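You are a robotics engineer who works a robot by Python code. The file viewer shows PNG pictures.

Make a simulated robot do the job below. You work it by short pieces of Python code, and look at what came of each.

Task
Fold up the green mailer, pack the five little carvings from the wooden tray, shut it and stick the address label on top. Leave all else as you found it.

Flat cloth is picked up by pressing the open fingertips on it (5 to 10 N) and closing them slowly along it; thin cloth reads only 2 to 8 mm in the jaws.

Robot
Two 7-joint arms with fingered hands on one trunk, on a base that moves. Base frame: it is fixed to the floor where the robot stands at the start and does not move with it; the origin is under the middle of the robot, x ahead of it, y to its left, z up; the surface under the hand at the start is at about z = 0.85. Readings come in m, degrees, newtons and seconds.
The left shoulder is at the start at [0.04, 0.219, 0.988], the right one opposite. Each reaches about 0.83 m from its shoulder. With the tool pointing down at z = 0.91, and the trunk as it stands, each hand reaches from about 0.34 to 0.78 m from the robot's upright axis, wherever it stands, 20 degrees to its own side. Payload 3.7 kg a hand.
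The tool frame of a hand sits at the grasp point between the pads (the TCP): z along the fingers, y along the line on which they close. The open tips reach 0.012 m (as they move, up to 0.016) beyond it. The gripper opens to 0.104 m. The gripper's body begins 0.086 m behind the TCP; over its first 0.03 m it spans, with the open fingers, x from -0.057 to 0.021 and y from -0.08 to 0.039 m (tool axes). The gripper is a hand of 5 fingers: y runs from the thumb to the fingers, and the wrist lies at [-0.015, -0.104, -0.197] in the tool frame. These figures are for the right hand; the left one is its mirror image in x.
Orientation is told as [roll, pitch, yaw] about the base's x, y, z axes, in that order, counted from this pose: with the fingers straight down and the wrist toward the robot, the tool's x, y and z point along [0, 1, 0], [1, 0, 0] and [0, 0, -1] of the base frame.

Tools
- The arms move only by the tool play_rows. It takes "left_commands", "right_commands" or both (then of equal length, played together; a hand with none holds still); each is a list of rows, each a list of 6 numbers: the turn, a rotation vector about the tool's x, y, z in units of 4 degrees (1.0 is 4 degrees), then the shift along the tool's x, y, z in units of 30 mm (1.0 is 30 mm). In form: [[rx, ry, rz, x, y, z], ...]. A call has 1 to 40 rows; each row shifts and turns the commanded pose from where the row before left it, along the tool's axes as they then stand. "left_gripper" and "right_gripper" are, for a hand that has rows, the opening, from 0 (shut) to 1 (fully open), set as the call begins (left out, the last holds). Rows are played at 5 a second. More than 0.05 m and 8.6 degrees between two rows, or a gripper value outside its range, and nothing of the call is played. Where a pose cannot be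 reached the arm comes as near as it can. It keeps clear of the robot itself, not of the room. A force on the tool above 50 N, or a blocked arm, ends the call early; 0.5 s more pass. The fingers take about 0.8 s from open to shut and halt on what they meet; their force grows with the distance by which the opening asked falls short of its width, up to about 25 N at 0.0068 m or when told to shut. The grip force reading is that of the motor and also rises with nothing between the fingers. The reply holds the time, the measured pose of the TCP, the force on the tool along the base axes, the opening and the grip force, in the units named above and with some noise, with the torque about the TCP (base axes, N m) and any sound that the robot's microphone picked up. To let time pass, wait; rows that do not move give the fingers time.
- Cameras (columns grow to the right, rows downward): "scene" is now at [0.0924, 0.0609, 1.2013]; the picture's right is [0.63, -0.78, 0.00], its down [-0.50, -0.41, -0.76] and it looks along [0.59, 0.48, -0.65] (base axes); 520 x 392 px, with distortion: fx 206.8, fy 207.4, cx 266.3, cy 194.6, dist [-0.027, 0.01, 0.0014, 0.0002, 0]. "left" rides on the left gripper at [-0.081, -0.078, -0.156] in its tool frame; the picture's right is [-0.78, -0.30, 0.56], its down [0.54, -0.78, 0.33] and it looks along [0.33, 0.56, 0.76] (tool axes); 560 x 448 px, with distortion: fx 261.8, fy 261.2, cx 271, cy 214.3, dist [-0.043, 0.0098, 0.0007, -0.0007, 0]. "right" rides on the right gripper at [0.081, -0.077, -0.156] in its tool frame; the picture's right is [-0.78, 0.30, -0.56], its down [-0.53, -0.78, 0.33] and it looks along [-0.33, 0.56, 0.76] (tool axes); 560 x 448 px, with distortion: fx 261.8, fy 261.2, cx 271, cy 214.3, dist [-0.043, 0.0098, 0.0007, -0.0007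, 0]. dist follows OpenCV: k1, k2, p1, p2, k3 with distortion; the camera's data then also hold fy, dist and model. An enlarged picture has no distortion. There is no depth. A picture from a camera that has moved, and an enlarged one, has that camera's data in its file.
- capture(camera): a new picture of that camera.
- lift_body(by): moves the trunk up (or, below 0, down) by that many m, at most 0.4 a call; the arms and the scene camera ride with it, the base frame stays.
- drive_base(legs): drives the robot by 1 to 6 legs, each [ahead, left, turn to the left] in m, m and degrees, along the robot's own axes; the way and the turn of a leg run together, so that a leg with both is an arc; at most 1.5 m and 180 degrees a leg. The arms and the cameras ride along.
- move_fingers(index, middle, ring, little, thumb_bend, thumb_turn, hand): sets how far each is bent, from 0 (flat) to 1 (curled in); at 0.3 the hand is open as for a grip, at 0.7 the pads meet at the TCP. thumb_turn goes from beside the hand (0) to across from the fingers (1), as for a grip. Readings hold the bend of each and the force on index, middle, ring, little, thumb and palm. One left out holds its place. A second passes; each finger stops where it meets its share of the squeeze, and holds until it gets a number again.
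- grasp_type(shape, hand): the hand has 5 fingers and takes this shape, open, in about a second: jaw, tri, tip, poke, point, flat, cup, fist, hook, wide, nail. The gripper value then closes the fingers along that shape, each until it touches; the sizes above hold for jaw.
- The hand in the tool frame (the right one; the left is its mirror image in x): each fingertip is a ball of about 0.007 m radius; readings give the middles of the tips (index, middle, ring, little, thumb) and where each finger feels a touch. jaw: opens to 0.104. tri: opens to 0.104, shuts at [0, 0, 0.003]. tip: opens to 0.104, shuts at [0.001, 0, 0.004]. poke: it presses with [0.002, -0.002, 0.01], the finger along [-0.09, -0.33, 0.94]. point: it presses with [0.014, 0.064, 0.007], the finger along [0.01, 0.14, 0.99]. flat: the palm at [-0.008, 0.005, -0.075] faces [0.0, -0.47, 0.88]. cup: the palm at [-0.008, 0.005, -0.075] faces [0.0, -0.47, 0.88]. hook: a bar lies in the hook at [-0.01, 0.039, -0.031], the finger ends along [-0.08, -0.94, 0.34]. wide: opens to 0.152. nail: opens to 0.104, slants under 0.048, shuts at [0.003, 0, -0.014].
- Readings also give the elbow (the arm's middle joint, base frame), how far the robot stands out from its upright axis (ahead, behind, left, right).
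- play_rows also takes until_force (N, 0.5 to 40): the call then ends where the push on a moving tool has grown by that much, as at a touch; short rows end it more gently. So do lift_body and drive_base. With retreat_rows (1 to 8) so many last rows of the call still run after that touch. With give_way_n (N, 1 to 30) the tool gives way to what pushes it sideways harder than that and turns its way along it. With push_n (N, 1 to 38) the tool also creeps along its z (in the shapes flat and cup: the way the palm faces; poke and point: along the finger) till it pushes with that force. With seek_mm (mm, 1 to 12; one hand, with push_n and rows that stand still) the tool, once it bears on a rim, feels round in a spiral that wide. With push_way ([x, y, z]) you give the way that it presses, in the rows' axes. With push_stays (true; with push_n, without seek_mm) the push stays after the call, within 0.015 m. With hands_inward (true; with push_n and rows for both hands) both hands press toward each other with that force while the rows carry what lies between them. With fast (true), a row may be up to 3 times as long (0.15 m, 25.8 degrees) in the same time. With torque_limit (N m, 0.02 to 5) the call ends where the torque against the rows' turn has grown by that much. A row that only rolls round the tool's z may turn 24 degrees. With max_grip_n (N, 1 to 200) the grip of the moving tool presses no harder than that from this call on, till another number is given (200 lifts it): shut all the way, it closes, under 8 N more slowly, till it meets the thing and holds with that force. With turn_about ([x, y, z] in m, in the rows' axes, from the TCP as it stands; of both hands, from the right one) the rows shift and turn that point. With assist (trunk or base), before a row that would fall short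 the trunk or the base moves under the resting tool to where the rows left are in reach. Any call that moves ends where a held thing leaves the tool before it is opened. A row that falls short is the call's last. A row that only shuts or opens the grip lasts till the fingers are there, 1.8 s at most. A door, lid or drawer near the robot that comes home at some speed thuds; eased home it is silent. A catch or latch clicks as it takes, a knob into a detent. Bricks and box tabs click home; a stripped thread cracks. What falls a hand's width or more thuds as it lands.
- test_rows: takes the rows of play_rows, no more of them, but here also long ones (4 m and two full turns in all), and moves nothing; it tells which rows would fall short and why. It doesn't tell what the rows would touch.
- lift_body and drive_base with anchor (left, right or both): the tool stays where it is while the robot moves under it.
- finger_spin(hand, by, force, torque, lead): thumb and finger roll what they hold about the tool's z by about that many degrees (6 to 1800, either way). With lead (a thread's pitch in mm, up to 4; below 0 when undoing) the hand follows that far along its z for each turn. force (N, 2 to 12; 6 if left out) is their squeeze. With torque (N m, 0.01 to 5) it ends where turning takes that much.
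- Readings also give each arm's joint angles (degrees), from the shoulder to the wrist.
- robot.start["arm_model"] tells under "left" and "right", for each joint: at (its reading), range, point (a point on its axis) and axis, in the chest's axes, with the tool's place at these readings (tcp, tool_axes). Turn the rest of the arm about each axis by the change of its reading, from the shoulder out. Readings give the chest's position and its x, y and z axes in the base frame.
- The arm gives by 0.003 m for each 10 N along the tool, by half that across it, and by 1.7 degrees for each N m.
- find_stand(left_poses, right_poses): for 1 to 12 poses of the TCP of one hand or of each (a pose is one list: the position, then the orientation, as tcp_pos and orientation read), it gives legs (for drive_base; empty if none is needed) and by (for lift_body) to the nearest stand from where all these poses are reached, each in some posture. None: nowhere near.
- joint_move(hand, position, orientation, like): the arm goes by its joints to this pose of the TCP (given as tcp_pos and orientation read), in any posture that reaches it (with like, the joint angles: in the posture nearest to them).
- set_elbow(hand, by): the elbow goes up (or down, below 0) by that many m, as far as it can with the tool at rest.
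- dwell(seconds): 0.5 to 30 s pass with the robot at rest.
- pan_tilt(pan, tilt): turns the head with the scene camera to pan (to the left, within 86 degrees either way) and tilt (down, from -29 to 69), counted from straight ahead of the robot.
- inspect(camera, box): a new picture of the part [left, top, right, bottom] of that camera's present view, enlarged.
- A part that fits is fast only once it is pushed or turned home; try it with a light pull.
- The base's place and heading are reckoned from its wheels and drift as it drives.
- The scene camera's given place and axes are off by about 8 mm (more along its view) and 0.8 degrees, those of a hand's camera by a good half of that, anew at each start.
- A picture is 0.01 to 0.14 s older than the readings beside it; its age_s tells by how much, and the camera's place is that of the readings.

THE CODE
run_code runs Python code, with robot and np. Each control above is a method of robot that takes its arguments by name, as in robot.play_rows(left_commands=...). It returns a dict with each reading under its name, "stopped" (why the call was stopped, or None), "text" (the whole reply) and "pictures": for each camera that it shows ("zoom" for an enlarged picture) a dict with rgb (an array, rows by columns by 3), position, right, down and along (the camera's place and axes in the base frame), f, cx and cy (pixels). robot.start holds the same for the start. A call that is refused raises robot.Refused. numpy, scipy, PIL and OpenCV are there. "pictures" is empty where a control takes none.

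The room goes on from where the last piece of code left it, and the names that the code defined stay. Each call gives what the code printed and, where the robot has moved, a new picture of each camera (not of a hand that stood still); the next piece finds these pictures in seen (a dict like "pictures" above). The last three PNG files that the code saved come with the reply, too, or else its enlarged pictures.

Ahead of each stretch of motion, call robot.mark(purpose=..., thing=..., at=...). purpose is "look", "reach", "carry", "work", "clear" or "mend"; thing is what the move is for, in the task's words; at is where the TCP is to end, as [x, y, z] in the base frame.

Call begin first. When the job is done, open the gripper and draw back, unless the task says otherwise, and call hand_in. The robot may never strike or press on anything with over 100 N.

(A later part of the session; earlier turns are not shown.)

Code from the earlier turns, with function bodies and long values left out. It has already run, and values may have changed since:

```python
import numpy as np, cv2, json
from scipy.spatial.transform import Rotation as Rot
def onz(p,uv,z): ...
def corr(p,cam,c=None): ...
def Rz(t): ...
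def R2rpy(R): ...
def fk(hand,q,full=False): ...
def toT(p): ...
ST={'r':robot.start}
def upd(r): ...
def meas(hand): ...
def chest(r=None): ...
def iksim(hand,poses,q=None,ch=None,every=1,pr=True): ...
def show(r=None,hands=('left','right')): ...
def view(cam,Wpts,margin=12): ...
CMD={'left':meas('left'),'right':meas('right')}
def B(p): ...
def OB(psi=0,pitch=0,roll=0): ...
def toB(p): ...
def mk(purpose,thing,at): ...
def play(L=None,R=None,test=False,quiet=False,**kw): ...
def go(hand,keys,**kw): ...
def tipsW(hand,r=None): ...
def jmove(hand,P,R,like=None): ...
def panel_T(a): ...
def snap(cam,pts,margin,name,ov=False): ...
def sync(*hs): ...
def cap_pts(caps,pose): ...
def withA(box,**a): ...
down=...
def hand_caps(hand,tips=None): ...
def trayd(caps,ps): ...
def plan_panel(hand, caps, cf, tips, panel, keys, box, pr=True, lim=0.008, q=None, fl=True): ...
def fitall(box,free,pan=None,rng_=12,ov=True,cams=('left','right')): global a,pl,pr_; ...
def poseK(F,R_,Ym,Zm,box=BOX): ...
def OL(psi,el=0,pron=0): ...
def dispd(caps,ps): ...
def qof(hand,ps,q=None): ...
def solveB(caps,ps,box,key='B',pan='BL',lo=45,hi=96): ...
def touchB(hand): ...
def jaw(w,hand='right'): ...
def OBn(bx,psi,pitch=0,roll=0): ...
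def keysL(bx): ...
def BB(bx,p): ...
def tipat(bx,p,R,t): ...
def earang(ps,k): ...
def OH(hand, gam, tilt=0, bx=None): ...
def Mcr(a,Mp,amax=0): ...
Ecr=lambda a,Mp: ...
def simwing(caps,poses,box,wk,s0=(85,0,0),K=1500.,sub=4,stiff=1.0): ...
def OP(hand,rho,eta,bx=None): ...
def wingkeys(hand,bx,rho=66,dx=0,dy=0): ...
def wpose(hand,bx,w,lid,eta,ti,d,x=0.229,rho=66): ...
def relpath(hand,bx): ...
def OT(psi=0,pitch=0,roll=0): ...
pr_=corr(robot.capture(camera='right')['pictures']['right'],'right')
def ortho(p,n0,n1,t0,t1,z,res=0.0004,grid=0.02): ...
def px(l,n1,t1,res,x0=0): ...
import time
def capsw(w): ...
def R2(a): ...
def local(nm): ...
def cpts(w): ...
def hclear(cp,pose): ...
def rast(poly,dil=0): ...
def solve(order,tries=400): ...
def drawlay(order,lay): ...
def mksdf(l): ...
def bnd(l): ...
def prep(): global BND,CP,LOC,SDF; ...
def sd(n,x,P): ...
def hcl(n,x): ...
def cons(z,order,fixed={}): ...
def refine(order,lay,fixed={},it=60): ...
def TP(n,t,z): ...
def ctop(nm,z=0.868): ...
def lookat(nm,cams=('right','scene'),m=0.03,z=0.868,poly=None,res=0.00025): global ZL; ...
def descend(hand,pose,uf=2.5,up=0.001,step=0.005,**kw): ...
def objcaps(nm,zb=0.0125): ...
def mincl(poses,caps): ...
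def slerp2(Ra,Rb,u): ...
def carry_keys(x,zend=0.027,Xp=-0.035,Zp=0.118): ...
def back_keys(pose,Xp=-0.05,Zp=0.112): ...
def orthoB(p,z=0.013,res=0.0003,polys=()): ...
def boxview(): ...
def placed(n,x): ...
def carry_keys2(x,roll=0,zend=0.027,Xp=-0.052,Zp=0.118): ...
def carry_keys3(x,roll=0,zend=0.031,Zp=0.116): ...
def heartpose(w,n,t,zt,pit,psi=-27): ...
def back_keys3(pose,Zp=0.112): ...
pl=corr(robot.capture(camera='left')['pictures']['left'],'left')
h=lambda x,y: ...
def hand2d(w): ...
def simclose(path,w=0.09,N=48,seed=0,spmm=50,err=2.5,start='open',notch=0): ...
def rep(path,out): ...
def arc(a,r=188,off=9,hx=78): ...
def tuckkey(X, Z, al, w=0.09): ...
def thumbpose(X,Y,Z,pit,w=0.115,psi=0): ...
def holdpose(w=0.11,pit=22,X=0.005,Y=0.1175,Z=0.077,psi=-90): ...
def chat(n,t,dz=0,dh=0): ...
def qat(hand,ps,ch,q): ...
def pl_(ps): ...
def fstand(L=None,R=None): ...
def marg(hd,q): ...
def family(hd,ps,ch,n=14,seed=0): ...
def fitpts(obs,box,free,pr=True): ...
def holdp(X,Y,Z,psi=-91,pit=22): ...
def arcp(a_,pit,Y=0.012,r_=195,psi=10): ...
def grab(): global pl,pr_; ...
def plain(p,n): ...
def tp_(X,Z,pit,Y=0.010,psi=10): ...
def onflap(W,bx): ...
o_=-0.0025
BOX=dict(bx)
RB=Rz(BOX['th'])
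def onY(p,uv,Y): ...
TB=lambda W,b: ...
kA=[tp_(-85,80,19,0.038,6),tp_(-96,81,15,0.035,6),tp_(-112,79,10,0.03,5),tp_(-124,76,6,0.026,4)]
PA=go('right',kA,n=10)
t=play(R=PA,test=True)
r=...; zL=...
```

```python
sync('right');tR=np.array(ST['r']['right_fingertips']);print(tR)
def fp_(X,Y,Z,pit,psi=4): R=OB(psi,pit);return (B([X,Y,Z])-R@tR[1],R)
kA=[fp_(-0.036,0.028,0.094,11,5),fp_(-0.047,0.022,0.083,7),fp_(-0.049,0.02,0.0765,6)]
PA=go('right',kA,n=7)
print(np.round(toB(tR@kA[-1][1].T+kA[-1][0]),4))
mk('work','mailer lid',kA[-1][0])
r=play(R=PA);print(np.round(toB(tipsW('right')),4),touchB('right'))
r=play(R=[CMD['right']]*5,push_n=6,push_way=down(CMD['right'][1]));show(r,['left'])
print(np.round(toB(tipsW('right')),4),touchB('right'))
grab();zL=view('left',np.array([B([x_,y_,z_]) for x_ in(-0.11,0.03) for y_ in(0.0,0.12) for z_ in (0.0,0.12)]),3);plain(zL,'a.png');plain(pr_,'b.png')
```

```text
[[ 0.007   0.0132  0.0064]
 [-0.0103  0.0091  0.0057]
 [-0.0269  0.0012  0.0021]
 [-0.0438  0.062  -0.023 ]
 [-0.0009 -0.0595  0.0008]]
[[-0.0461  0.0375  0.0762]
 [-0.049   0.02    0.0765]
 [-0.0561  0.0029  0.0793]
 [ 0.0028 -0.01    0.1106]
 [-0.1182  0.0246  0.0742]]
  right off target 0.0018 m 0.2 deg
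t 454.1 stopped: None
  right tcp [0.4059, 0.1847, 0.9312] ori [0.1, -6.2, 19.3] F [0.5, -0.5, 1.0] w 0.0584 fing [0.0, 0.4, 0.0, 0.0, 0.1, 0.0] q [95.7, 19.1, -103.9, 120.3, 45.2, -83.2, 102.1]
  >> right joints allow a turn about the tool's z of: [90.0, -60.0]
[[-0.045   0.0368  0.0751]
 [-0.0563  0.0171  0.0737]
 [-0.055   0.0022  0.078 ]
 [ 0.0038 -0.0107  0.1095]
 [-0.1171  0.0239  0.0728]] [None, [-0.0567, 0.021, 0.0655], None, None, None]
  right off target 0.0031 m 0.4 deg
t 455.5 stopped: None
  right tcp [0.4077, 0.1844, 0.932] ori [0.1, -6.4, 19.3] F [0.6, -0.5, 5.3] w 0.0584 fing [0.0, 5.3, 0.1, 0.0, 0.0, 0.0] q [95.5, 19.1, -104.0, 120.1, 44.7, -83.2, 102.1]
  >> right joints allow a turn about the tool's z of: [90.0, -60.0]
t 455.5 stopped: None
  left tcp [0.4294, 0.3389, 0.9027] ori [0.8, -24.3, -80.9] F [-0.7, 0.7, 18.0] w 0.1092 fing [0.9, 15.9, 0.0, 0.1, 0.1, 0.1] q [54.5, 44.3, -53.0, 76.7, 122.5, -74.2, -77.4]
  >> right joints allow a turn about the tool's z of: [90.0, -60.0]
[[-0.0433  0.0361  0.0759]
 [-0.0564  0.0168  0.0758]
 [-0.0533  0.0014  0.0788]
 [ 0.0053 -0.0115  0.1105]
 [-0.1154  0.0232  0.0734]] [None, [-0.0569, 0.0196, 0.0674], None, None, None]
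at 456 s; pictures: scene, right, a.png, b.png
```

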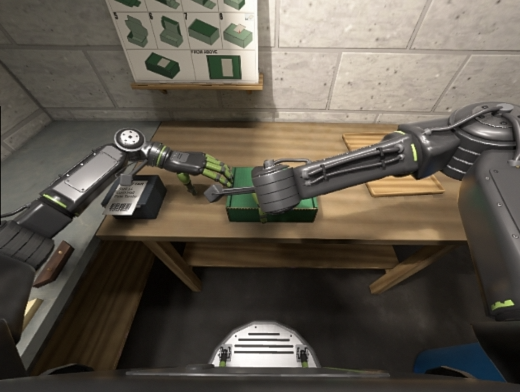

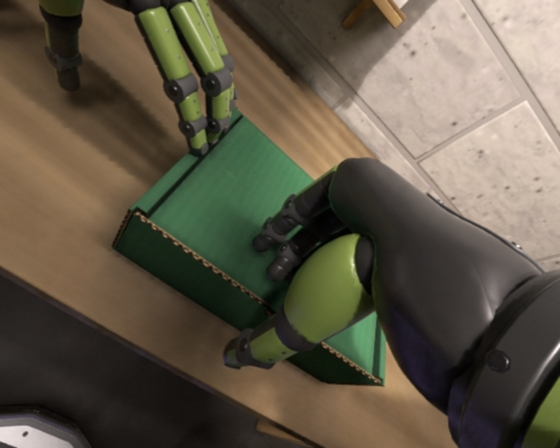

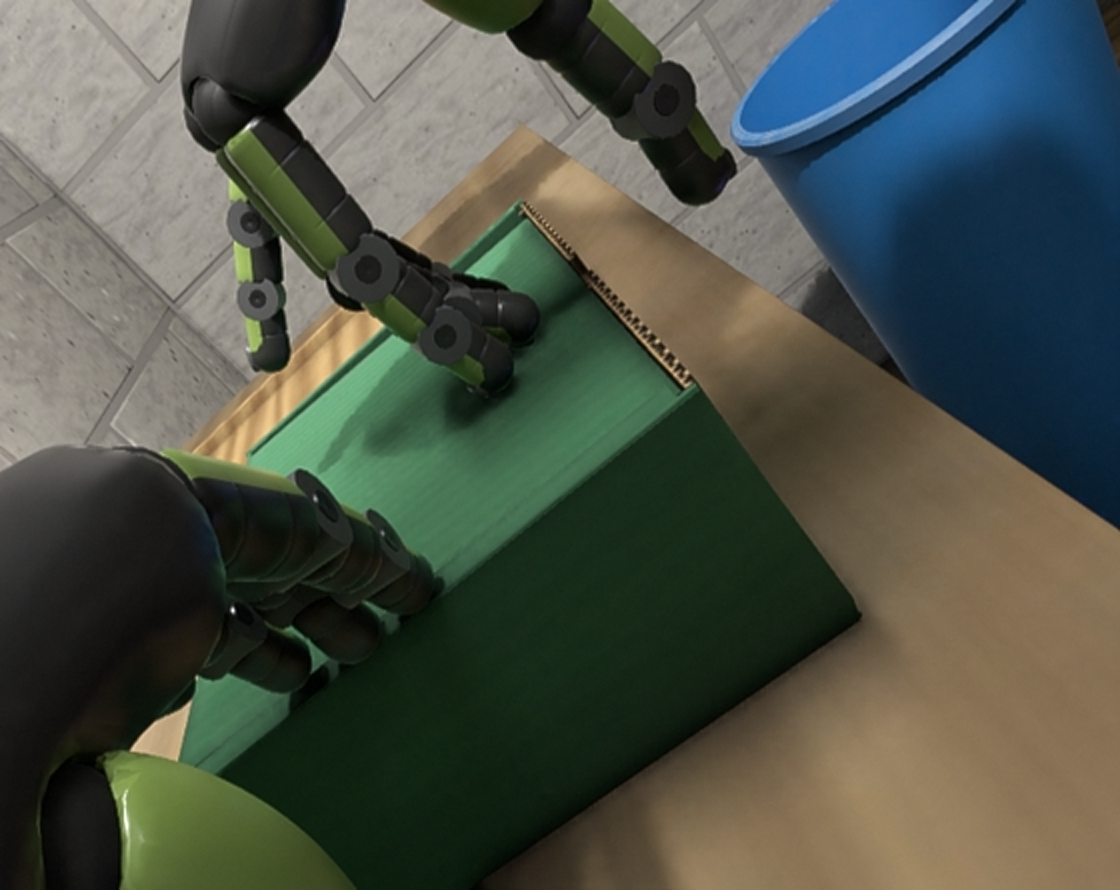

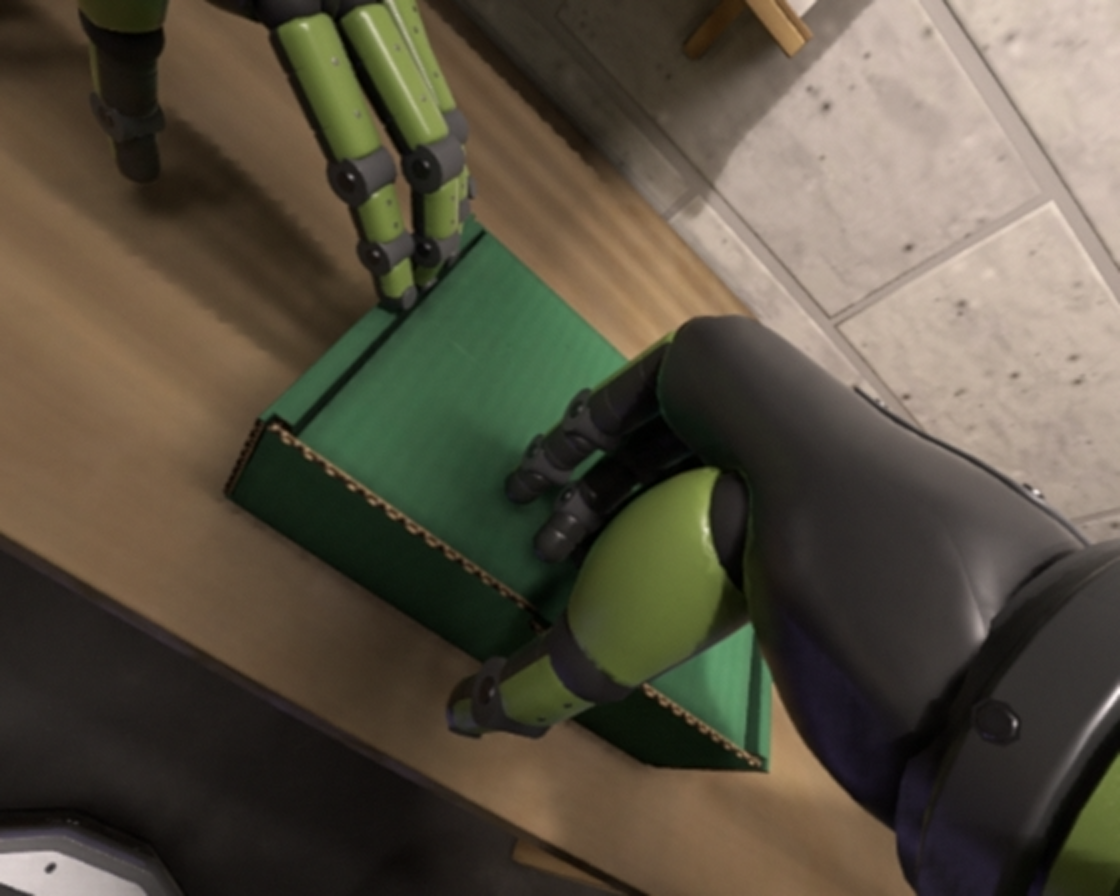

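```python
LB7=view('scene',np.array([TP(n,t,z) for n in (0.33,0.55) for t in (0.38,0.6) for z in (0.85,0.94)]),2);plain(LB7,'a.png')
ps=corr(robot.capture(camera='scene')['pictures']['scene'],'scene');plain(ps,'b.png')
ch=chest()
def fkW(hd,q,ch=None):
    c,A=ch or chest();p,r_,pts,axs=fk(hd,np.array(q,float),True);return (A@p+c,A@r_),np.array(pts)@A.T+c
up=holdp(0.0,0.14,0.16,psi=-80)
qu,e,el=qat('left',up,ch,ST['r']['left_joint angles']);print(np.round(qu),e)
pre=(TP(0.335,0.445,0.94),OT(2,87))
qp,e,el=qat('left',pre,ch,[-36,15,18,108,9,48,16]);print(np.round(qp),e,el)
for u in np.linspace(0,1,9):
    ps_,pts=fkW('left',qu+(qp-qu)*u);W,rad,nm=cap_pts(hand_caps('left'),ps_);Wt=toT(W)
    print('%.2f'%u,np.round(toT(ps_[0]),3),'wrist',np.round(toT(pts[5]),2),'elbow',np.round(toT(pts[3]),2),dispd(hand_caps('left'),ps_),'zmin %.3f tmax %.3f'%((Wt[:,2]-rad).min(),(Wt[:,1]+rad).max()))
```

```text
[ 56.  58. -48.  98. 118. -63. -52.] 1.3620582168974324e-05
[-41.  13.  22. 115.  11.  45.  16.] 1.5028609978761575e-05 [-0.1433  0.3783  0.9143]
0.00 [0.476 0.257 0.989] wrist [0.45 0.43 1.13] elbow [0.2  0.56 1.07] (0.055, 0.176) zmin 0.955 tmax 0.467
0.12 [0.515 0.23  0.964] wrist [0.45 0.4  1.09] elbow [0.2  0.54 1.02] (0.078, 0.157) zmin 0.923 tmax 0.444
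0.25 [0.546 0.222 0.951] wrist [0.43 0.39 1.04] elbow [0.18 0.52 0.98] (0.046, 0.125) zmin 0.901 tmax 0.430
0.38 [0.565 0.238 0.945] wrist [0.41 0.39 1.  ] elbow [0.14 0.5  0.94] (0.01, 0.096) zmin 0.888 tmax 0.425
0.50 [0.565 0.278 0.941] wrist [0.37 0.39 0.95] elbow [0.1  0.48 0.9 ] (-0.03, 0.07) zmin 0.878 tmax 0.429
0.62 [0.54  0.334 0.937] wrist [0.33 0.4  0.91] elbow [0.04 0.46 0.88] (-0.04, 0.051) zmin 0.871 tmax 0.439
0.75 [0.489 0.391 0.934] wrist [0.27 0.41 0.88] elbow [-0.02  0.43  0.88] (-0.016, 0.035) zmin 0.841 tmax 0.460
0.88 [0.416 0.431 0.936] wrist [0.21 0.43 0.86] elbow [-0.08  0.41  0.89] (-0.009, 0.012) zmin 0.817 tmax 0.491
1.00 [0.335 0.445 0.94 ] wrist [0.13 0.45 0.85] elbow [-0.14  0.38  0.91] (0.038, -0.005) zmin 0.806 tmax 0.499
at 456 s; pictures: a.png, b.png
```

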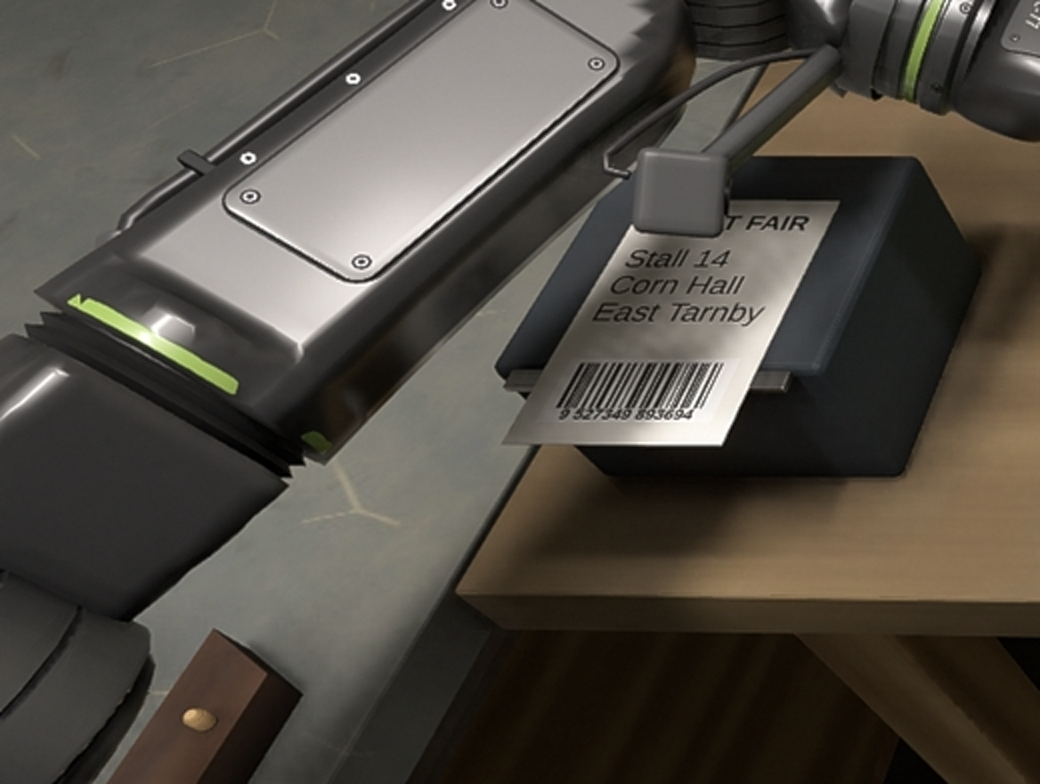

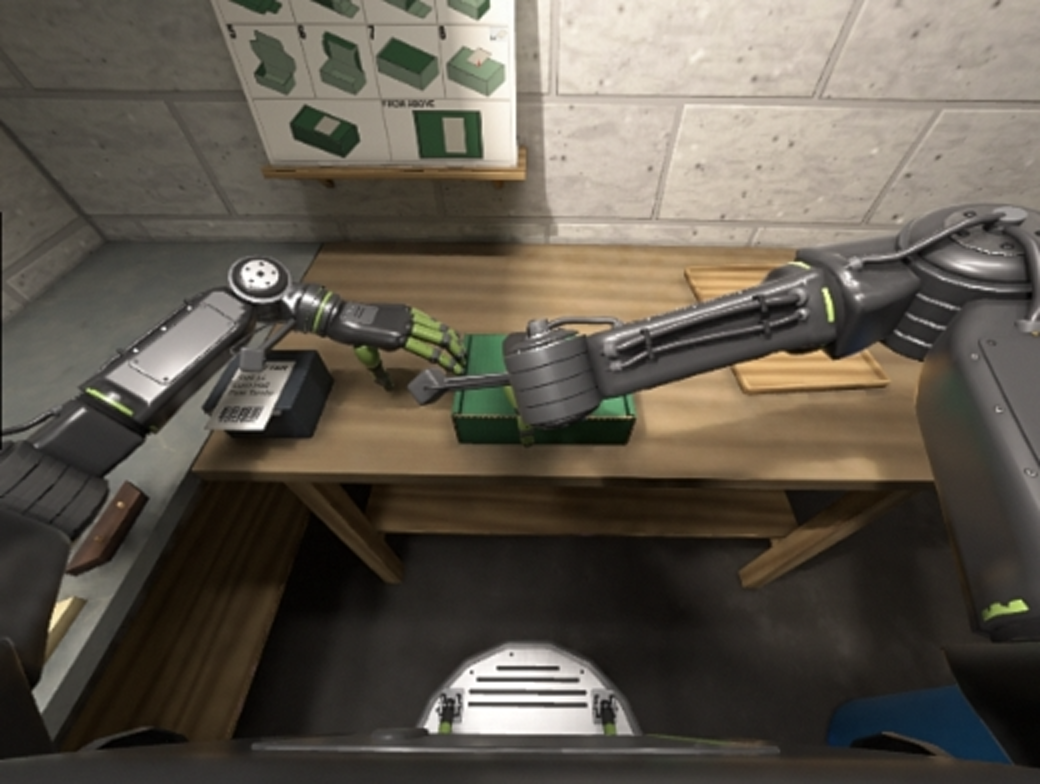

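```python
for u in [(456,592),(330,784)]: print('counter edge',np.round(toT(onz(LB7,h(*u),0.85)[0]),3))
for nm,u in (('FR',(840,201)),('NR',(723,444)),('NL',(502,443)),('bar',(787,387))): print(nm,np.round(toT(onz(LB7,h(*u),0.925)[0]),4))
def boxd(P,lo,hi): return np.linalg.norm(np.maximum(0,np.maximum(np.array(lo)-P,P-np.array(hi))),axis=1)
OBS={'disp':([0.385,0.39,0.84],[0.535,0.52,0.927]),'table':([0.367,-0.7,0.80],[0.95,0.55,0.849]),'counter':([-0.6,0.545,0.80],[0.95,1.2,0.85]),'boats':([-0.6,0.585,0.8],[0.36,1.2,0.895]),'box':([0.41,-0.07,0.84],[0.585,0.19,0.923])}
def armpts(hd,q,caps,ch=None):
    ps_,pts=fkW(hd,q,ch);W,rad,nm=cap_pts(caps,ps_)
    A=np.vstack([np.linspace(pts[3],pts[5],8),np.linspace(pts[2],pts[3],5)])
    return ps_,toT(np.vstack([W,A])),np.r_[rad,np.full(len(A),0.06)]
def clr(hd,q,caps,skip=()):
    ps_,Wt,rad=armpts(hd,q,caps);return {k:float((boxd(Wt,*v)-rad).min()) for k,v in OBS.items() if k not in skip}
cLo=hand_caps('left',jaw(0.04,'left'));q_now=np.array(ST['r']['left_joint angles']);best=[]
g=np.random.default_rng(1);t0=time.time()
while time.time()-t0<25:
    S=(TP(g.uniform(0.25,0.46),g.uniform(0.2,0.34),g.uniform(0.97,1.08)),OT(g.uniform(-80,-30),g.uniform(22,65)))
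    qs,e,el=qat('left',S,ch,q_now)
    if e>1e-3 or marg('left',qs)<8: continue
    prez=g.uniform(0.93,0.98);pre=(TP(0.335,0.44,prez),OT(0,87));qp,e,el=qat('left',pre,ch,[-36,15,18,108,9,48,16])
    if e>1e-3: continue
    m=9;Ps=[meas('left')[0],S[0]]
    for u in np.linspace(0,1,9):
        q=qs+(qp-qs)*u;m=min(m,min(clr('left',q,cLo).values()));Ps.append(fkW('left',q)[0][0])
    Ps.append(TP(0.39,0.44,0.925));L=np.linalg.norm(np.diff(Ps,axis=0),axis=1).sum();best.append((m,L,S,qs,pre,qp))
ok=sorted([b for b in best if b[0]>0.03],key=lambda b:b[1]);print(len(best),len(ok),max(b[0] for b in best))
for b in ok[:6]: print('%.3f %.2f'%b[:2],np.round(toT(b[2][0]),2),np.round(R2rpy(b[2][1])),np.round(b[3]),np.round(b[4][0][2],3),np.round(b[5]))
```

```text
counter edge [0.372 0.545 0.85 ]
counter edge [0.298 0.549 0.85 ]
FR [0.505  0.4146 0.925 ]
NR [0.3903 0.4133 0.925 ]
NL [0.3903 0.4899 0.925 ]
bar [0.4146 0.4006 0.925 ]
151 0 0.022216775270057998
at 456 s; pictures: none, as the robot has not moved
```

```python
b=max(best,key=lambda b:b[0]);print(np.round(toT(b[2][0]),2),np.round(b[3]),np.round(b[5]))
for u in np.linspace(0,1,5): print({k:round(v,3) for k,v in clr('left',b[3]+(b[5]-b[3])*u,cLo).items()})
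PRE=(TP(0.345,0.44,0.927),OT(0,87))
def route(v):
    S=(TP(*v[:3]/100),OT(v[3],v[4]));E=(TP(*v[5:8]/100),OT(v[8],v[9]))
    qs,e1,_=qat('left',S,ch,q_now);qe,e2,_=qat('left',E,ch,[-20,15,10,110,10,40,10])
    m=9;Ps=[meas('left')[0],S[0]];Rs=[meas('left')[1],S[1]]
    for u in np.linspace(0,1,8):
        q=qs+(qe-qs)*u;m=min(m,min(clr('left',q,cLo).values()));p_=fkW('left',q)[0];Ps.append(p_[0]);Rs.append(p_[1])
    Ps.append(PRE[0]);Rs.append(PRE[1]);L=np.linalg.norm(np.diff(Ps,axis=0),axis=1).sum()+0.1*sum(Rot.from_matrix(Rs[i].T@Rs[i+1]).magnitude() for i in range(len(Rs)-1))
    return L+30*max(0,0.04-m)+20*(e1+e2)+0.02*max(0,10-marg('left',qs))+0.02*max(0,15-qe[5])+0.01*max(0,abs(qe[4])-50)+0.1*max(0,v[5]-35.5),m,L,S,E,qs,qe
v=np.array([33,27,104,-50,45,33,42,100,-5,87.]);cur=route(v);t0=time.time();sg=np.array([3,3,3,10,10,2,3,3,10,10.])
while time.time()-t0<70:
    v2=v+g.normal(size=10)*sg*g.choice([0.3,0.6,1])*(g.random(10)<0.4);c2=route(v2)
    if c2[0]<cur[0]: v,cur=v2,c2
print(np.round(v,1),np.round(cur[:3],3),np.round(cur[5]),np.round(cur[6]))
for u in np.linspace(0,1,7):
    q=cur[5]+(cur[6]-cur[5])*u;print(np.round(toT(fkW('left',q)[0][0]),3),{k:round(v_,3) for k,v_ in clr('left',q,cLo).items()})
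```

```text
[0.42 0.31 1.  ] [ 118.   99. -135.  133.  152.   -1.  -77.] [-41.  14.  22. 115.  11.  46.  17.]
{'disp': 0.079, 'table': 0.121, 'counter': 0.184, 'boats': 0.154, 'box': 0.13}
{'disp': 0.102, 'table': 0.14, 'counter': 0.2, 'boats': 0.169, 'box': 0.082}
{'disp': 0.071, 'table': 0.123, 'counter': 0.108, 'boats': 0.067, 'box': 0.117}
{'disp': 0.034, 'table': 0.054, 'counter': 0.022, 'boats': 0.048, 'box': 0.12}
{'disp': 0.037, 'table': 0.057, 'counter': 0.03, 'boats': 0.07, 'box': 0.249}
[ 44.7  28.6  93.5 -37.7  44.5  35.3  34.7  94.9 -28.4  55.7] [0.505 0.042 0.504] [ -4.  73. -21. 125. 134.   3. -71.] [-57.  51.  26. 134.  16.  15.  33.]
[0.447 0.286 0.935] {'disp': 0.042, 'table': 0.052, 'counter': 0.122, 'boats': 0.092, 'box': 0.073}
[0.442 0.288 0.938] {'disp': 0.045, 'table': 0.055, 'counter': 0.11, 'boats': 0.078, 'box': 0.079}
[0.434 0.296 0.944] {'disp': 0.05, 'table': 0.06, 'counter': 0.1, 'boats': 0.068, 'box': 0.09}
[0.421 0.307 0.95 ] {'disp': 0.048, 'table': 0.065, 'counter': 0.094, 'boats': 0.062, 'box': 0.105}
[0.403 0.321 0.955] {'disp': 0.046, 'table': 0.069, 'counter': 0.09, 'boats': 0.062, 'box': 0.121}
[0.381 0.334 0.955] {'disp': 0.041, 'table': 0.069, 'counter': 0.09, 'boats': 0.067, 'box': 0.134}
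[0.353 0.347 0.949] {'disp': 0.044, 'table': 0.067, 'counter': 0.087, 'boats': 0.075, 'box': 0.147}
at 456 s; pictures: none, as the robot has not moved
```

```python
sync('left','right')
Lm,Rm=meas('left'),meas('right')
L1=(Lm[0]+[0,0,0.022]+RB@np.array([0,0.005,0]),CMD['left'][1]);R1=(Rm[0]+[0,0,0.024],CMD['right'][1])
mk('clear','mailer',L1[0])
r=play(L=go('left',[L1],n=3,ease=False),R=go('right',[R1],n=3,ease=False))
S=(TP(0.405,0.29,0.975),OT(-46,40));RW=(B([0.03,-0.125,0.135]),OB(62,8))
PL=go('left',[(TP(0.475,0.255,0.958),OT(-76,27)),S],v=0.025,w=6);PR=go('right',[(B([-0.03,-0.03,0.125]),OB(22,7)),RW],n=len(PL));print(len(PL))
q=iksim('left',PL,every=3);iksim('right',PR,every=9)
for p_ in PL[::2]:
    W,rad,nm=cap_pts(cLo,p_);print({k:round(float((boxd(toT(W),*v_)-rad).min()),3) for k,v_ in OBS.items()})
t=play(L=PL,R=PR,test=True)
snap('scene',np.array([B([x_,y_,z_]) for x_ in(-0.09,0.09) for y_ in(-0.13,0.13) for z_ in (0.0,0.08)]),4,'a.png');
```

```text
left off target 0.0015 m 2.5 deg
  right off target 0.0030 m 0.2 deg
t 457.1 stopped: None
  left tcp [0.4274, 0.3432, 0.9259] ori [0.0, -21.9, -80.6] F [-0.1, -0.6, -0.4] w 0.1079 fing [0.1, 0.1, 0.1, 0.0, 0.1, 0.1] q [57.4, 45.6, -52.8, 79.6, 120.9, -75.8, -72.0]
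  right tcp [0.4072, 0.1858, 0.9534] ori [0.3, -6.3, 19.2] F [0.0, 1.0, -0.1] w 0.0584 fing [0.0, 0.0, 0.0, 0.1, 0.0, 0.0] q [97.7, 19.5, -101.0, 120.6, 48.6, -84.5, 100.4]
  >> left joints allow a turn about the tool's z of: [110.0, -220.0]
  >> right joints allow a turn about the tool's z of: [90.0, -240.0]
10
0 [ 53.  47. -48.  82. 121. -74. -71.] err 0.000 elbow [0.11 0.56 1.03]
3 [ 40.  56. -34. 100. 115. -60. -55.] err 0.000 elbow [0.05 0.58 1.03]
6 [ 14.  68. -17. 118. 112. -37. -44.] err 0.000 elbow [-0.04  0.6   1.04]
9 [-23.  67.  13. 131. 102. -23. -37.] err 0.000 elbow [-0.12  0.58  1.04]
0 [ 96.  24. -99. 122.  47. -83.  94.] err 0.000 elbow [ 0.39 -0.17  1.19]
9 [ 76.  48. -68.  93.  99. -60. -25.] err 0.000 elbow [ 0.34 -0.3   1.11]
{'disp': 0.074, 'table': 0.056, 'counter': 0.212, 'boats': 0.231, 'box': 0.019}
{'disp': 0.089, 'table': 0.077, 'counter': 0.22, 'boats': 0.225, 'box': 0.042}
{'disp': 0.089, 'table': 0.087, 'counter': 0.217, 'boats': 0.204, 'box': 0.059}
{'disp': 0.084, 'table': 0.093, 'counter': 0.209, 'boats': 0.189, 'box': 0.076}
{'disp': 0.077, 'table': 0.094, 'counter': 0.195, 'boats': 0.177, 'box': 0.09}
TEST 10 rows: every row is in reach
left fingertips at the last pose, as now bent (base frame): [[0.368, 0.338, 1.016], [0.378, 0.352, 1.016], [0.385, 0.368, 1.02], [0.382, 0.388, 1.034], [0.289, 0.399, 0.941]]
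right fingertips at the last pose, as now bent (base frame): [[0.528, 0.075, 0.982], [0.544, 0.057, 0.98], [0.559, 0.055, 0.984], [0.587, 0.107, 1.017], [0.52, 0.002, 0.977]]
at 457 s; pictures: scene, right, left, a.png
```

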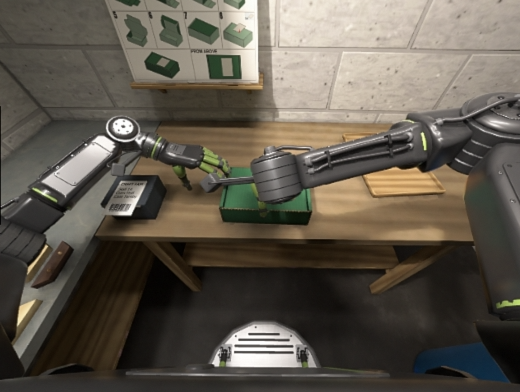

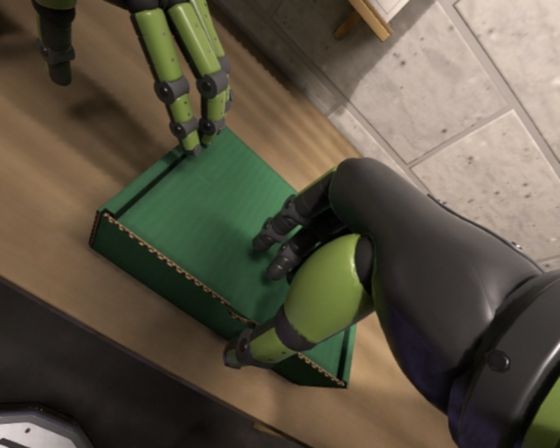

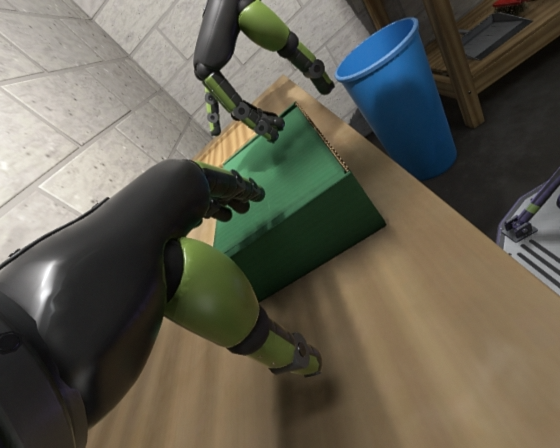

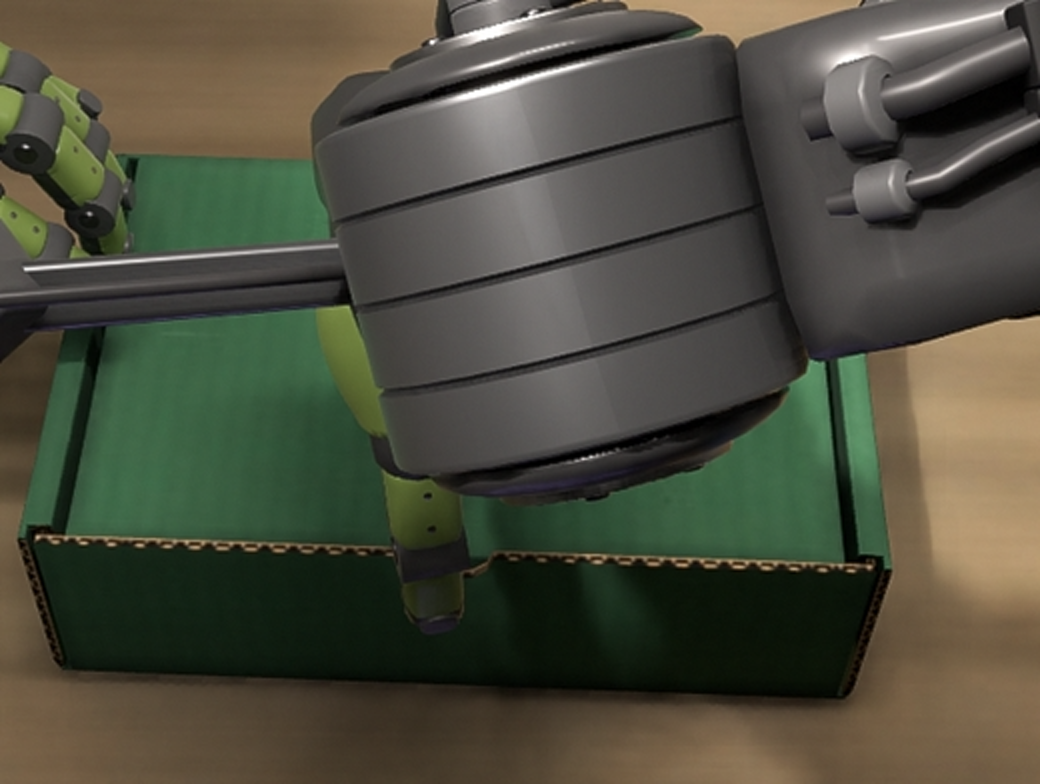

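```python
mk('reach','address label',TP(0.396,0.44,0.925))
r=play(L=PL,R=PR,left_gripper=0.036/0.152,right_gripper=0.0)
zS=view('scene',np.array([B([x_,y_,z_]) for x_ in(-0.1,0.09) for y_ in(-0.13,0.15) for z_ in (0.0,0.08)]),4);plain(zS,'a.png')
grab();plain(pl,'b.png');plain(pr_,'c.png')
ch=chest();qs=np.array(r['left_joint angles']);cLo=hand_caps('left')
for E in (PRE,(TP(0.335,0.42,0.94),OT(-3,84)),(TP(0.335,0.39,0.945),OT(-10,76))):
    qe,e,el=qat('left',E,ch,[-45,25,20,120,10,40,16]);print(np.round(qe),round(e,4),np.round(el,2))
    cs=[clr('left',qs+(qe-qs)*u,cLo) for u in np.linspace(0,1,9)];print({k:round(min(c_[k] for c_ in cs),3) for k in OBS})
```

```text
left off target 0.0082 m 2.5 deg
  right off target 0.0022 m 0.4 deg
t 460.5 stopped: None
  left tcp [0.3308, 0.3689, 0.9811] ori [1.4, -37.8, -33.9] F [-0.2, -0.1, 0.4] w 0.0372 fing [0.0, 0.1, 0.0, 0.0, 0.0, 0.0] q [-17.1, 62.6, 10.7, 132.1, 90.9, -29.3, -27.5]
  right tcp [0.5315, 0.0577, 0.9851] ori [0.3, -7.8, 77.2] F [0.5, 0.5, 0.1] w 0.0029 fing [0.0, 0.0, 0.0, 0.0, 0.0, 0.0] q [95.2, 50.0, -97.2, 93.0, 114.7, -46.1, -31.1]
  >> left joints allow a turn about the tool's z of: [200.0, 0.0]
  >> right joints allow a turn about the tool's z of: [190.0, -140.0]
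[-39.  16.  19. 110.  13.  49.  14.] 0.0 [-0.13  0.39  0.92]
{'disp': -0.006, 'table': 0.045, 'counter': 0.022, 'boats': 0.026, 'box': 0.094}
[-44.  17.  19. 117.  12.  44.  15.] 0.0 [-0.15  0.4   0.93]
{'disp': -0.002, 'table': 0.061, 'counter': 0.037, 'boats': 0.028, 'box': 0.094}
[-49.  23.  18. 124.  11.  35.  19.] 0.0 [-0.16  0.43  0.96]
{'disp': -0.004, 'table': 0.068, 'counter': 0.051, 'boats': 0.032, 'box': 0.094}
at 460 s; pictures: scene, right, left, a.png, b.png, c.png
```

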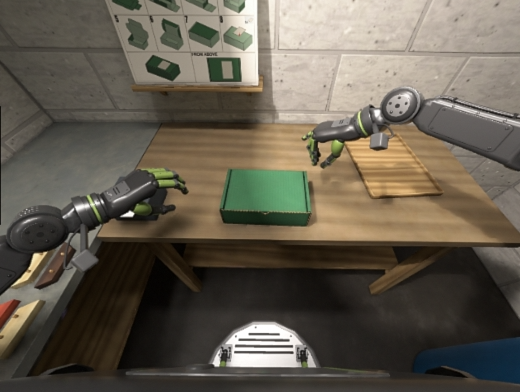

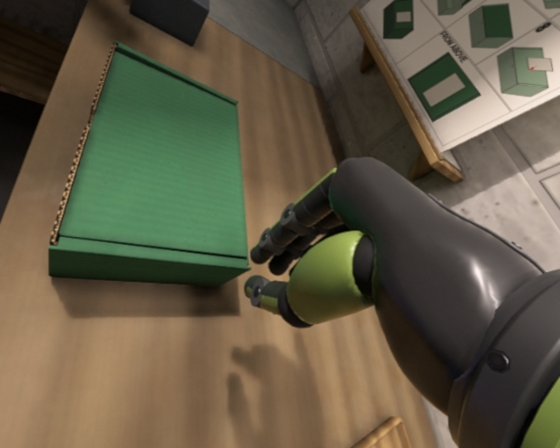

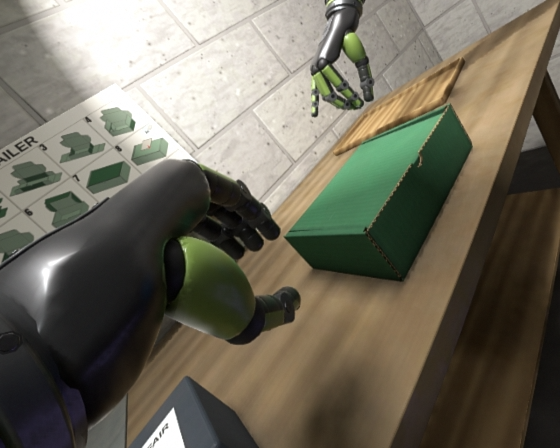

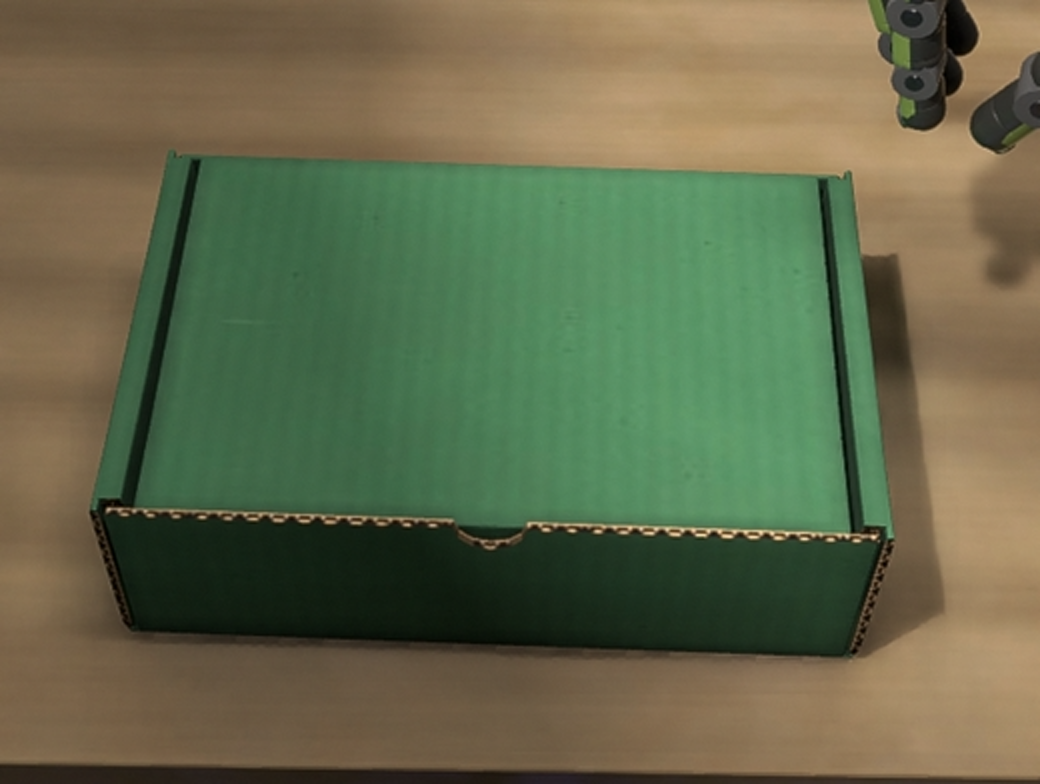

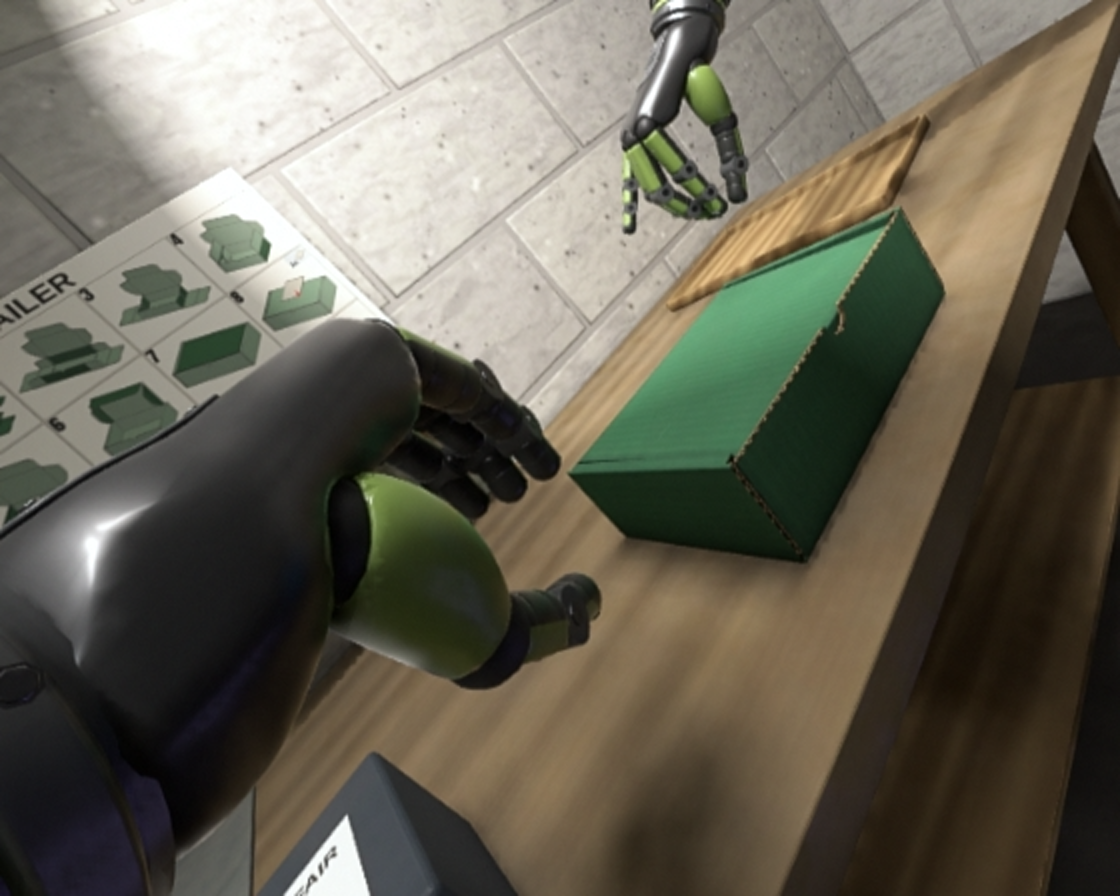

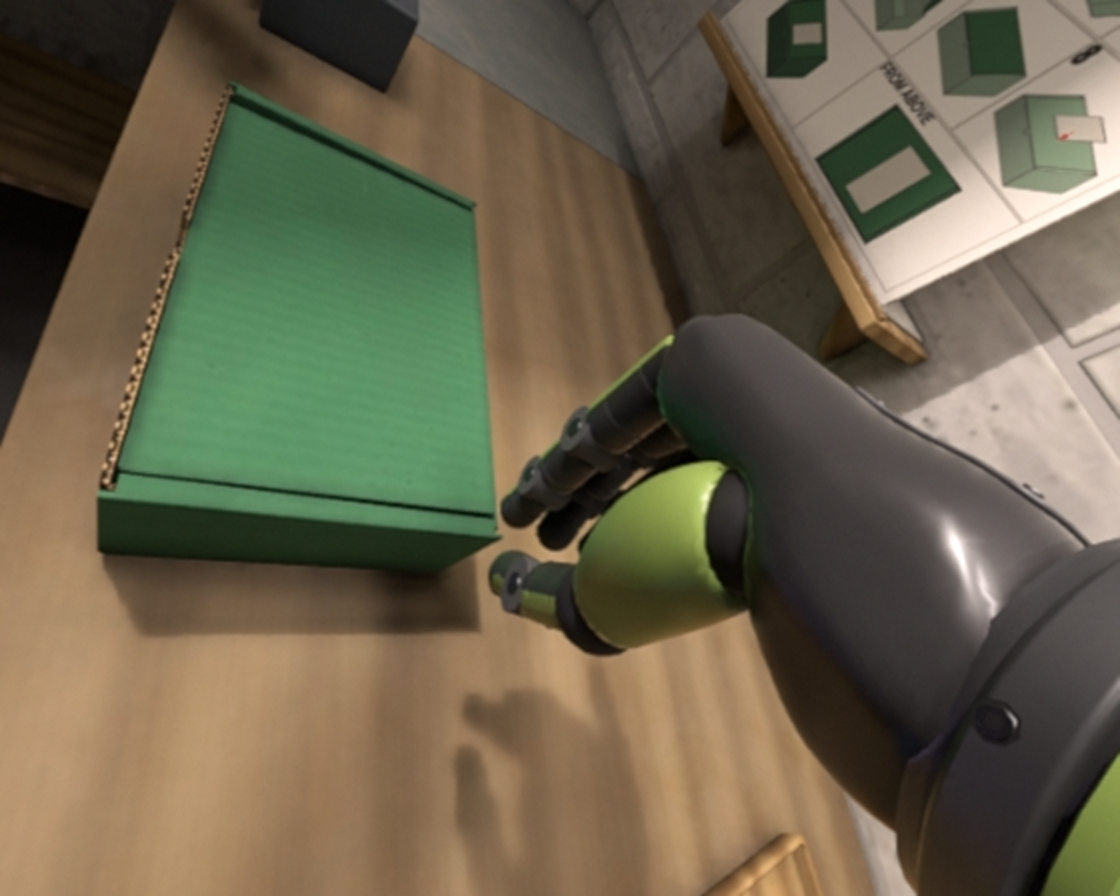

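```python
obs=[(zS,'SL',(-0.0769,0.1874,o_),h(90,511)),(zS,'SR',(-0.0769,-0.1874,o_),h(894,539)),(zS,'SL',(0.0769,0.1874,o_),h(169,151)),(zS,'SR',(0.0769,-0.1874,o_),h(850,172)),(zS,'base',(-0.0769,0.119,o_),h(130,629)),(zS,'base',(-0.0769,-0.119,o_),h(857,656)),
     (pl,'base',(-0.0769,0.119,o_),h(804,561)),(pl,'base',(0.0769,0.119,o_),h(628,537)),(pl,'SL',(0.0769,0.1874,o_),h(568,472)),(pl,'SR',(-0.0769,-0.1874,o_),h(901,208)),
     (pr_,'base',(-0.0769,-0.119,o_),h(98,551)),(pr_,'SR',(0.0769,-0.1874,o_),h(501,537)),(pr_,'SL',(-0.0769,0.1874,o_),h(233,83)),(pr_,'SL',(0.0769,0.1874,o_),h(476,205))]
bx=fitpts(obs,withA(BOX,B=90,Lid=91.5,Flap=86,F=88),['x','y','th']);BOX=dict(bx);RB=Rz(BOX['th']);TT=panel_T(BOX['a'])
OBS['box']=([0.41,-0.05,0.84],[0.58,0.205,0.923])
print(ST['r']['right_fingertips'],ST['r']['right_bend'],ST['r']['left_fingertips'])
res_=[];t0=time.time()
while time.time()-t0<25:
    vv=[g.uniform(0.29,0.37),g.uniform(0.30,0.44),g.uniform(0.93,1.01),g.uniform(-20,5),g.uniform(60,92)];E=(TP(*vv[:3]),OT(vv[3],vv[4]))
    qe,e,el=qat('left',E,ch,[-45,20,15,120,10,40,16])
    if e>1e-3 or qe[5]<20 or marg('left',qe)<8: continue
    qq=[qs+(qe-qs)*u for u in np.linspace(0,1,8)];cs=[clr('left',q_,cLo) for q_ in qq];m={k:min(c_[k] for c_ in cs) for k in OBS}
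    Ps=[fkW('left',q_)[0][0] for q_ in qq]+[PRE[0]];res_.append((min(m.values()),np.linalg.norm(np.diff(Ps,axis=0),axis=1).sum(),vv,qe,m))
for b in sorted(res_,key=lambda b:b[1]+8*max(0,0.035-b[0]))[:6]: print('%.3f %.2f'%b[:2],np.round(b[2],3),np.round(b[3]),{k:round(v_,3) for k,v_ in b[4].items()})
```

```text
{'x': np.float64(-10.9), 'y': np.float64(10.2), 'th': np.float64(-4.7)} C [0.4882 0.074  0.8512] th 10.6 res mm [0.8 0.5 1.3 1.1 1.2 1.7 2.  0.8 0.9 0.4 1.4 0.9 0.1 0.8]
[[0.0063, 0.0034, 0.0038], [-0.0103, 0.0024, 0.0035], [-0.0276, 0.0038, -0.0002], [-0.0434, 0.0602, -0.0213], [0.0002, -0.0158, 0.0043]] [0.7, 0.71, 0.71, 0.27, 0.64, 1.0] [[-0.007, 0.0253, 0.0035], [0.0117, 0.025, 0.0035], [0.0264, 0.0259, 0.0004], [0.0423, 0.0273, -0.0114], [0.0004, -0.0257, 0.0034]]
0.034 0.25 [  0.332   0.342   0.945 -11.822  67.603] [-51.  22.  14. 134.   9.  21.  16.] {'disp': 0.035, 'table': 0.064, 'counter': 0.058, 'boats': 0.034, 'box': 0.084}
0.035 0.26 [  0.368   0.372   1.005 -17.029  75.995] [-44.  32.  21. 131.  14.  24.  26.] {'disp': 0.045, 'table': 0.103, 'counter': 0.06, 'boats': 0.035, 'box': 0.084}
0.035 0.27 [  0.36    0.356   1.004 -19.708  76.927] [-45.  32.  19. 132.  13.  27.  26.] {'disp': 0.047, 'table': 0.102, 'counter': 0.062, 'boats': 0.035, 'box': 0.084}
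0.036 0.27 [  0.338   0.397   1.003 -17.402  69.699] [-57.  34.  32. 134.  15.  25.  31.] {'disp': 0.036, 'table': 0.102, 'counter': 0.08, 'boats': 0.045, 'box': 0.084}
0.036 0.28 [  0.335   0.414   1.004 -10.213  73.03 ] [-54.  27.  31. 134.  16.  25.  26.] {'disp': 0.036, 'table': 0.103, 'counter': 0.068, 'boats': 0.038, 'box': 0.084}
0.034 0.28 [  0.364   0.429   0.994 -13.717  72.665] [-49.  34.  29. 127.  16.  26.  30.] {'disp': 0.034, 'table': 0.103, 'counter': 0.054, 'boats': 0.04, 'box': 0.084}
at 460 s; pictures: none, as the robot has not moved
```

```python
E=(TP(0.332,0.345,0.946),OT(-11,68));qe,e,el=qat('left',E,ch,[-51,22,14,134,9,21,16])
mk('reach','address label',TP(0.396,0.44,0.925))
r=jmove('left',E[0],E[1],like=qe)
sync('left')
PINCH=(TP(0.396,0.442,0.925),OT(0,88));PRE=(TP(0.362,0.442,0.925),OT(0,88))
PL=go('left',[(TP(0.338,0.41,0.931),OT(-3,83)),PRE],v=0.022,w=5);q=iksim('left',PL,every=2)
print({k:round(v_,3) for k,v_ in clr('left',q,cLo).items()})
t=play(L=PL,test=True)
```

```text
t 463.7 stopped: None
  left tcp [0.2473, 0.4115, 0.9464] ori [-0.2, -68.3, 2.3] F [0.4, -0.3, 0.0] w 0.0374 fing [0.0, 0.0, 0.0, 0.0, 0.0, 0.0] q [-50.8, 21.4, 14.6, 134.2, 9.0, 20.9, 16.5]
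0 [-50.  20.  15. 132.   9.  25.  17.] err 0.000 elbow [-0.26  0.36  0.96]
2 [-46.  16.  16. 123.   9.  36.  16.] err 0.000 elbow [-0.25  0.35  0.94]
4 [-40.  15.  18. 113.  10.  45.  16.] err 0.000 elbow [-0.22  0.35  0.92]
6 [-34.  16.  18. 107.  10.  48.  16.] err 0.000 elbow [-0.2   0.35  0.91]
{'disp': 0.011, 'table': 0.04, 'counter': 0.028, 'boats': 0.068, 'box': 0.228}
TEST 7 rows: every row is in reach
left fingertips at the last pose, as now bent (base frame): [[0.259, 0.507, 0.95], [0.255, 0.524, 0.95], [0.248, 0.539, 0.951], [0.233, 0.551, 0.953], [0.255, 0.513, 0.899]]
at 464 s; pictures: scene, right, left
```

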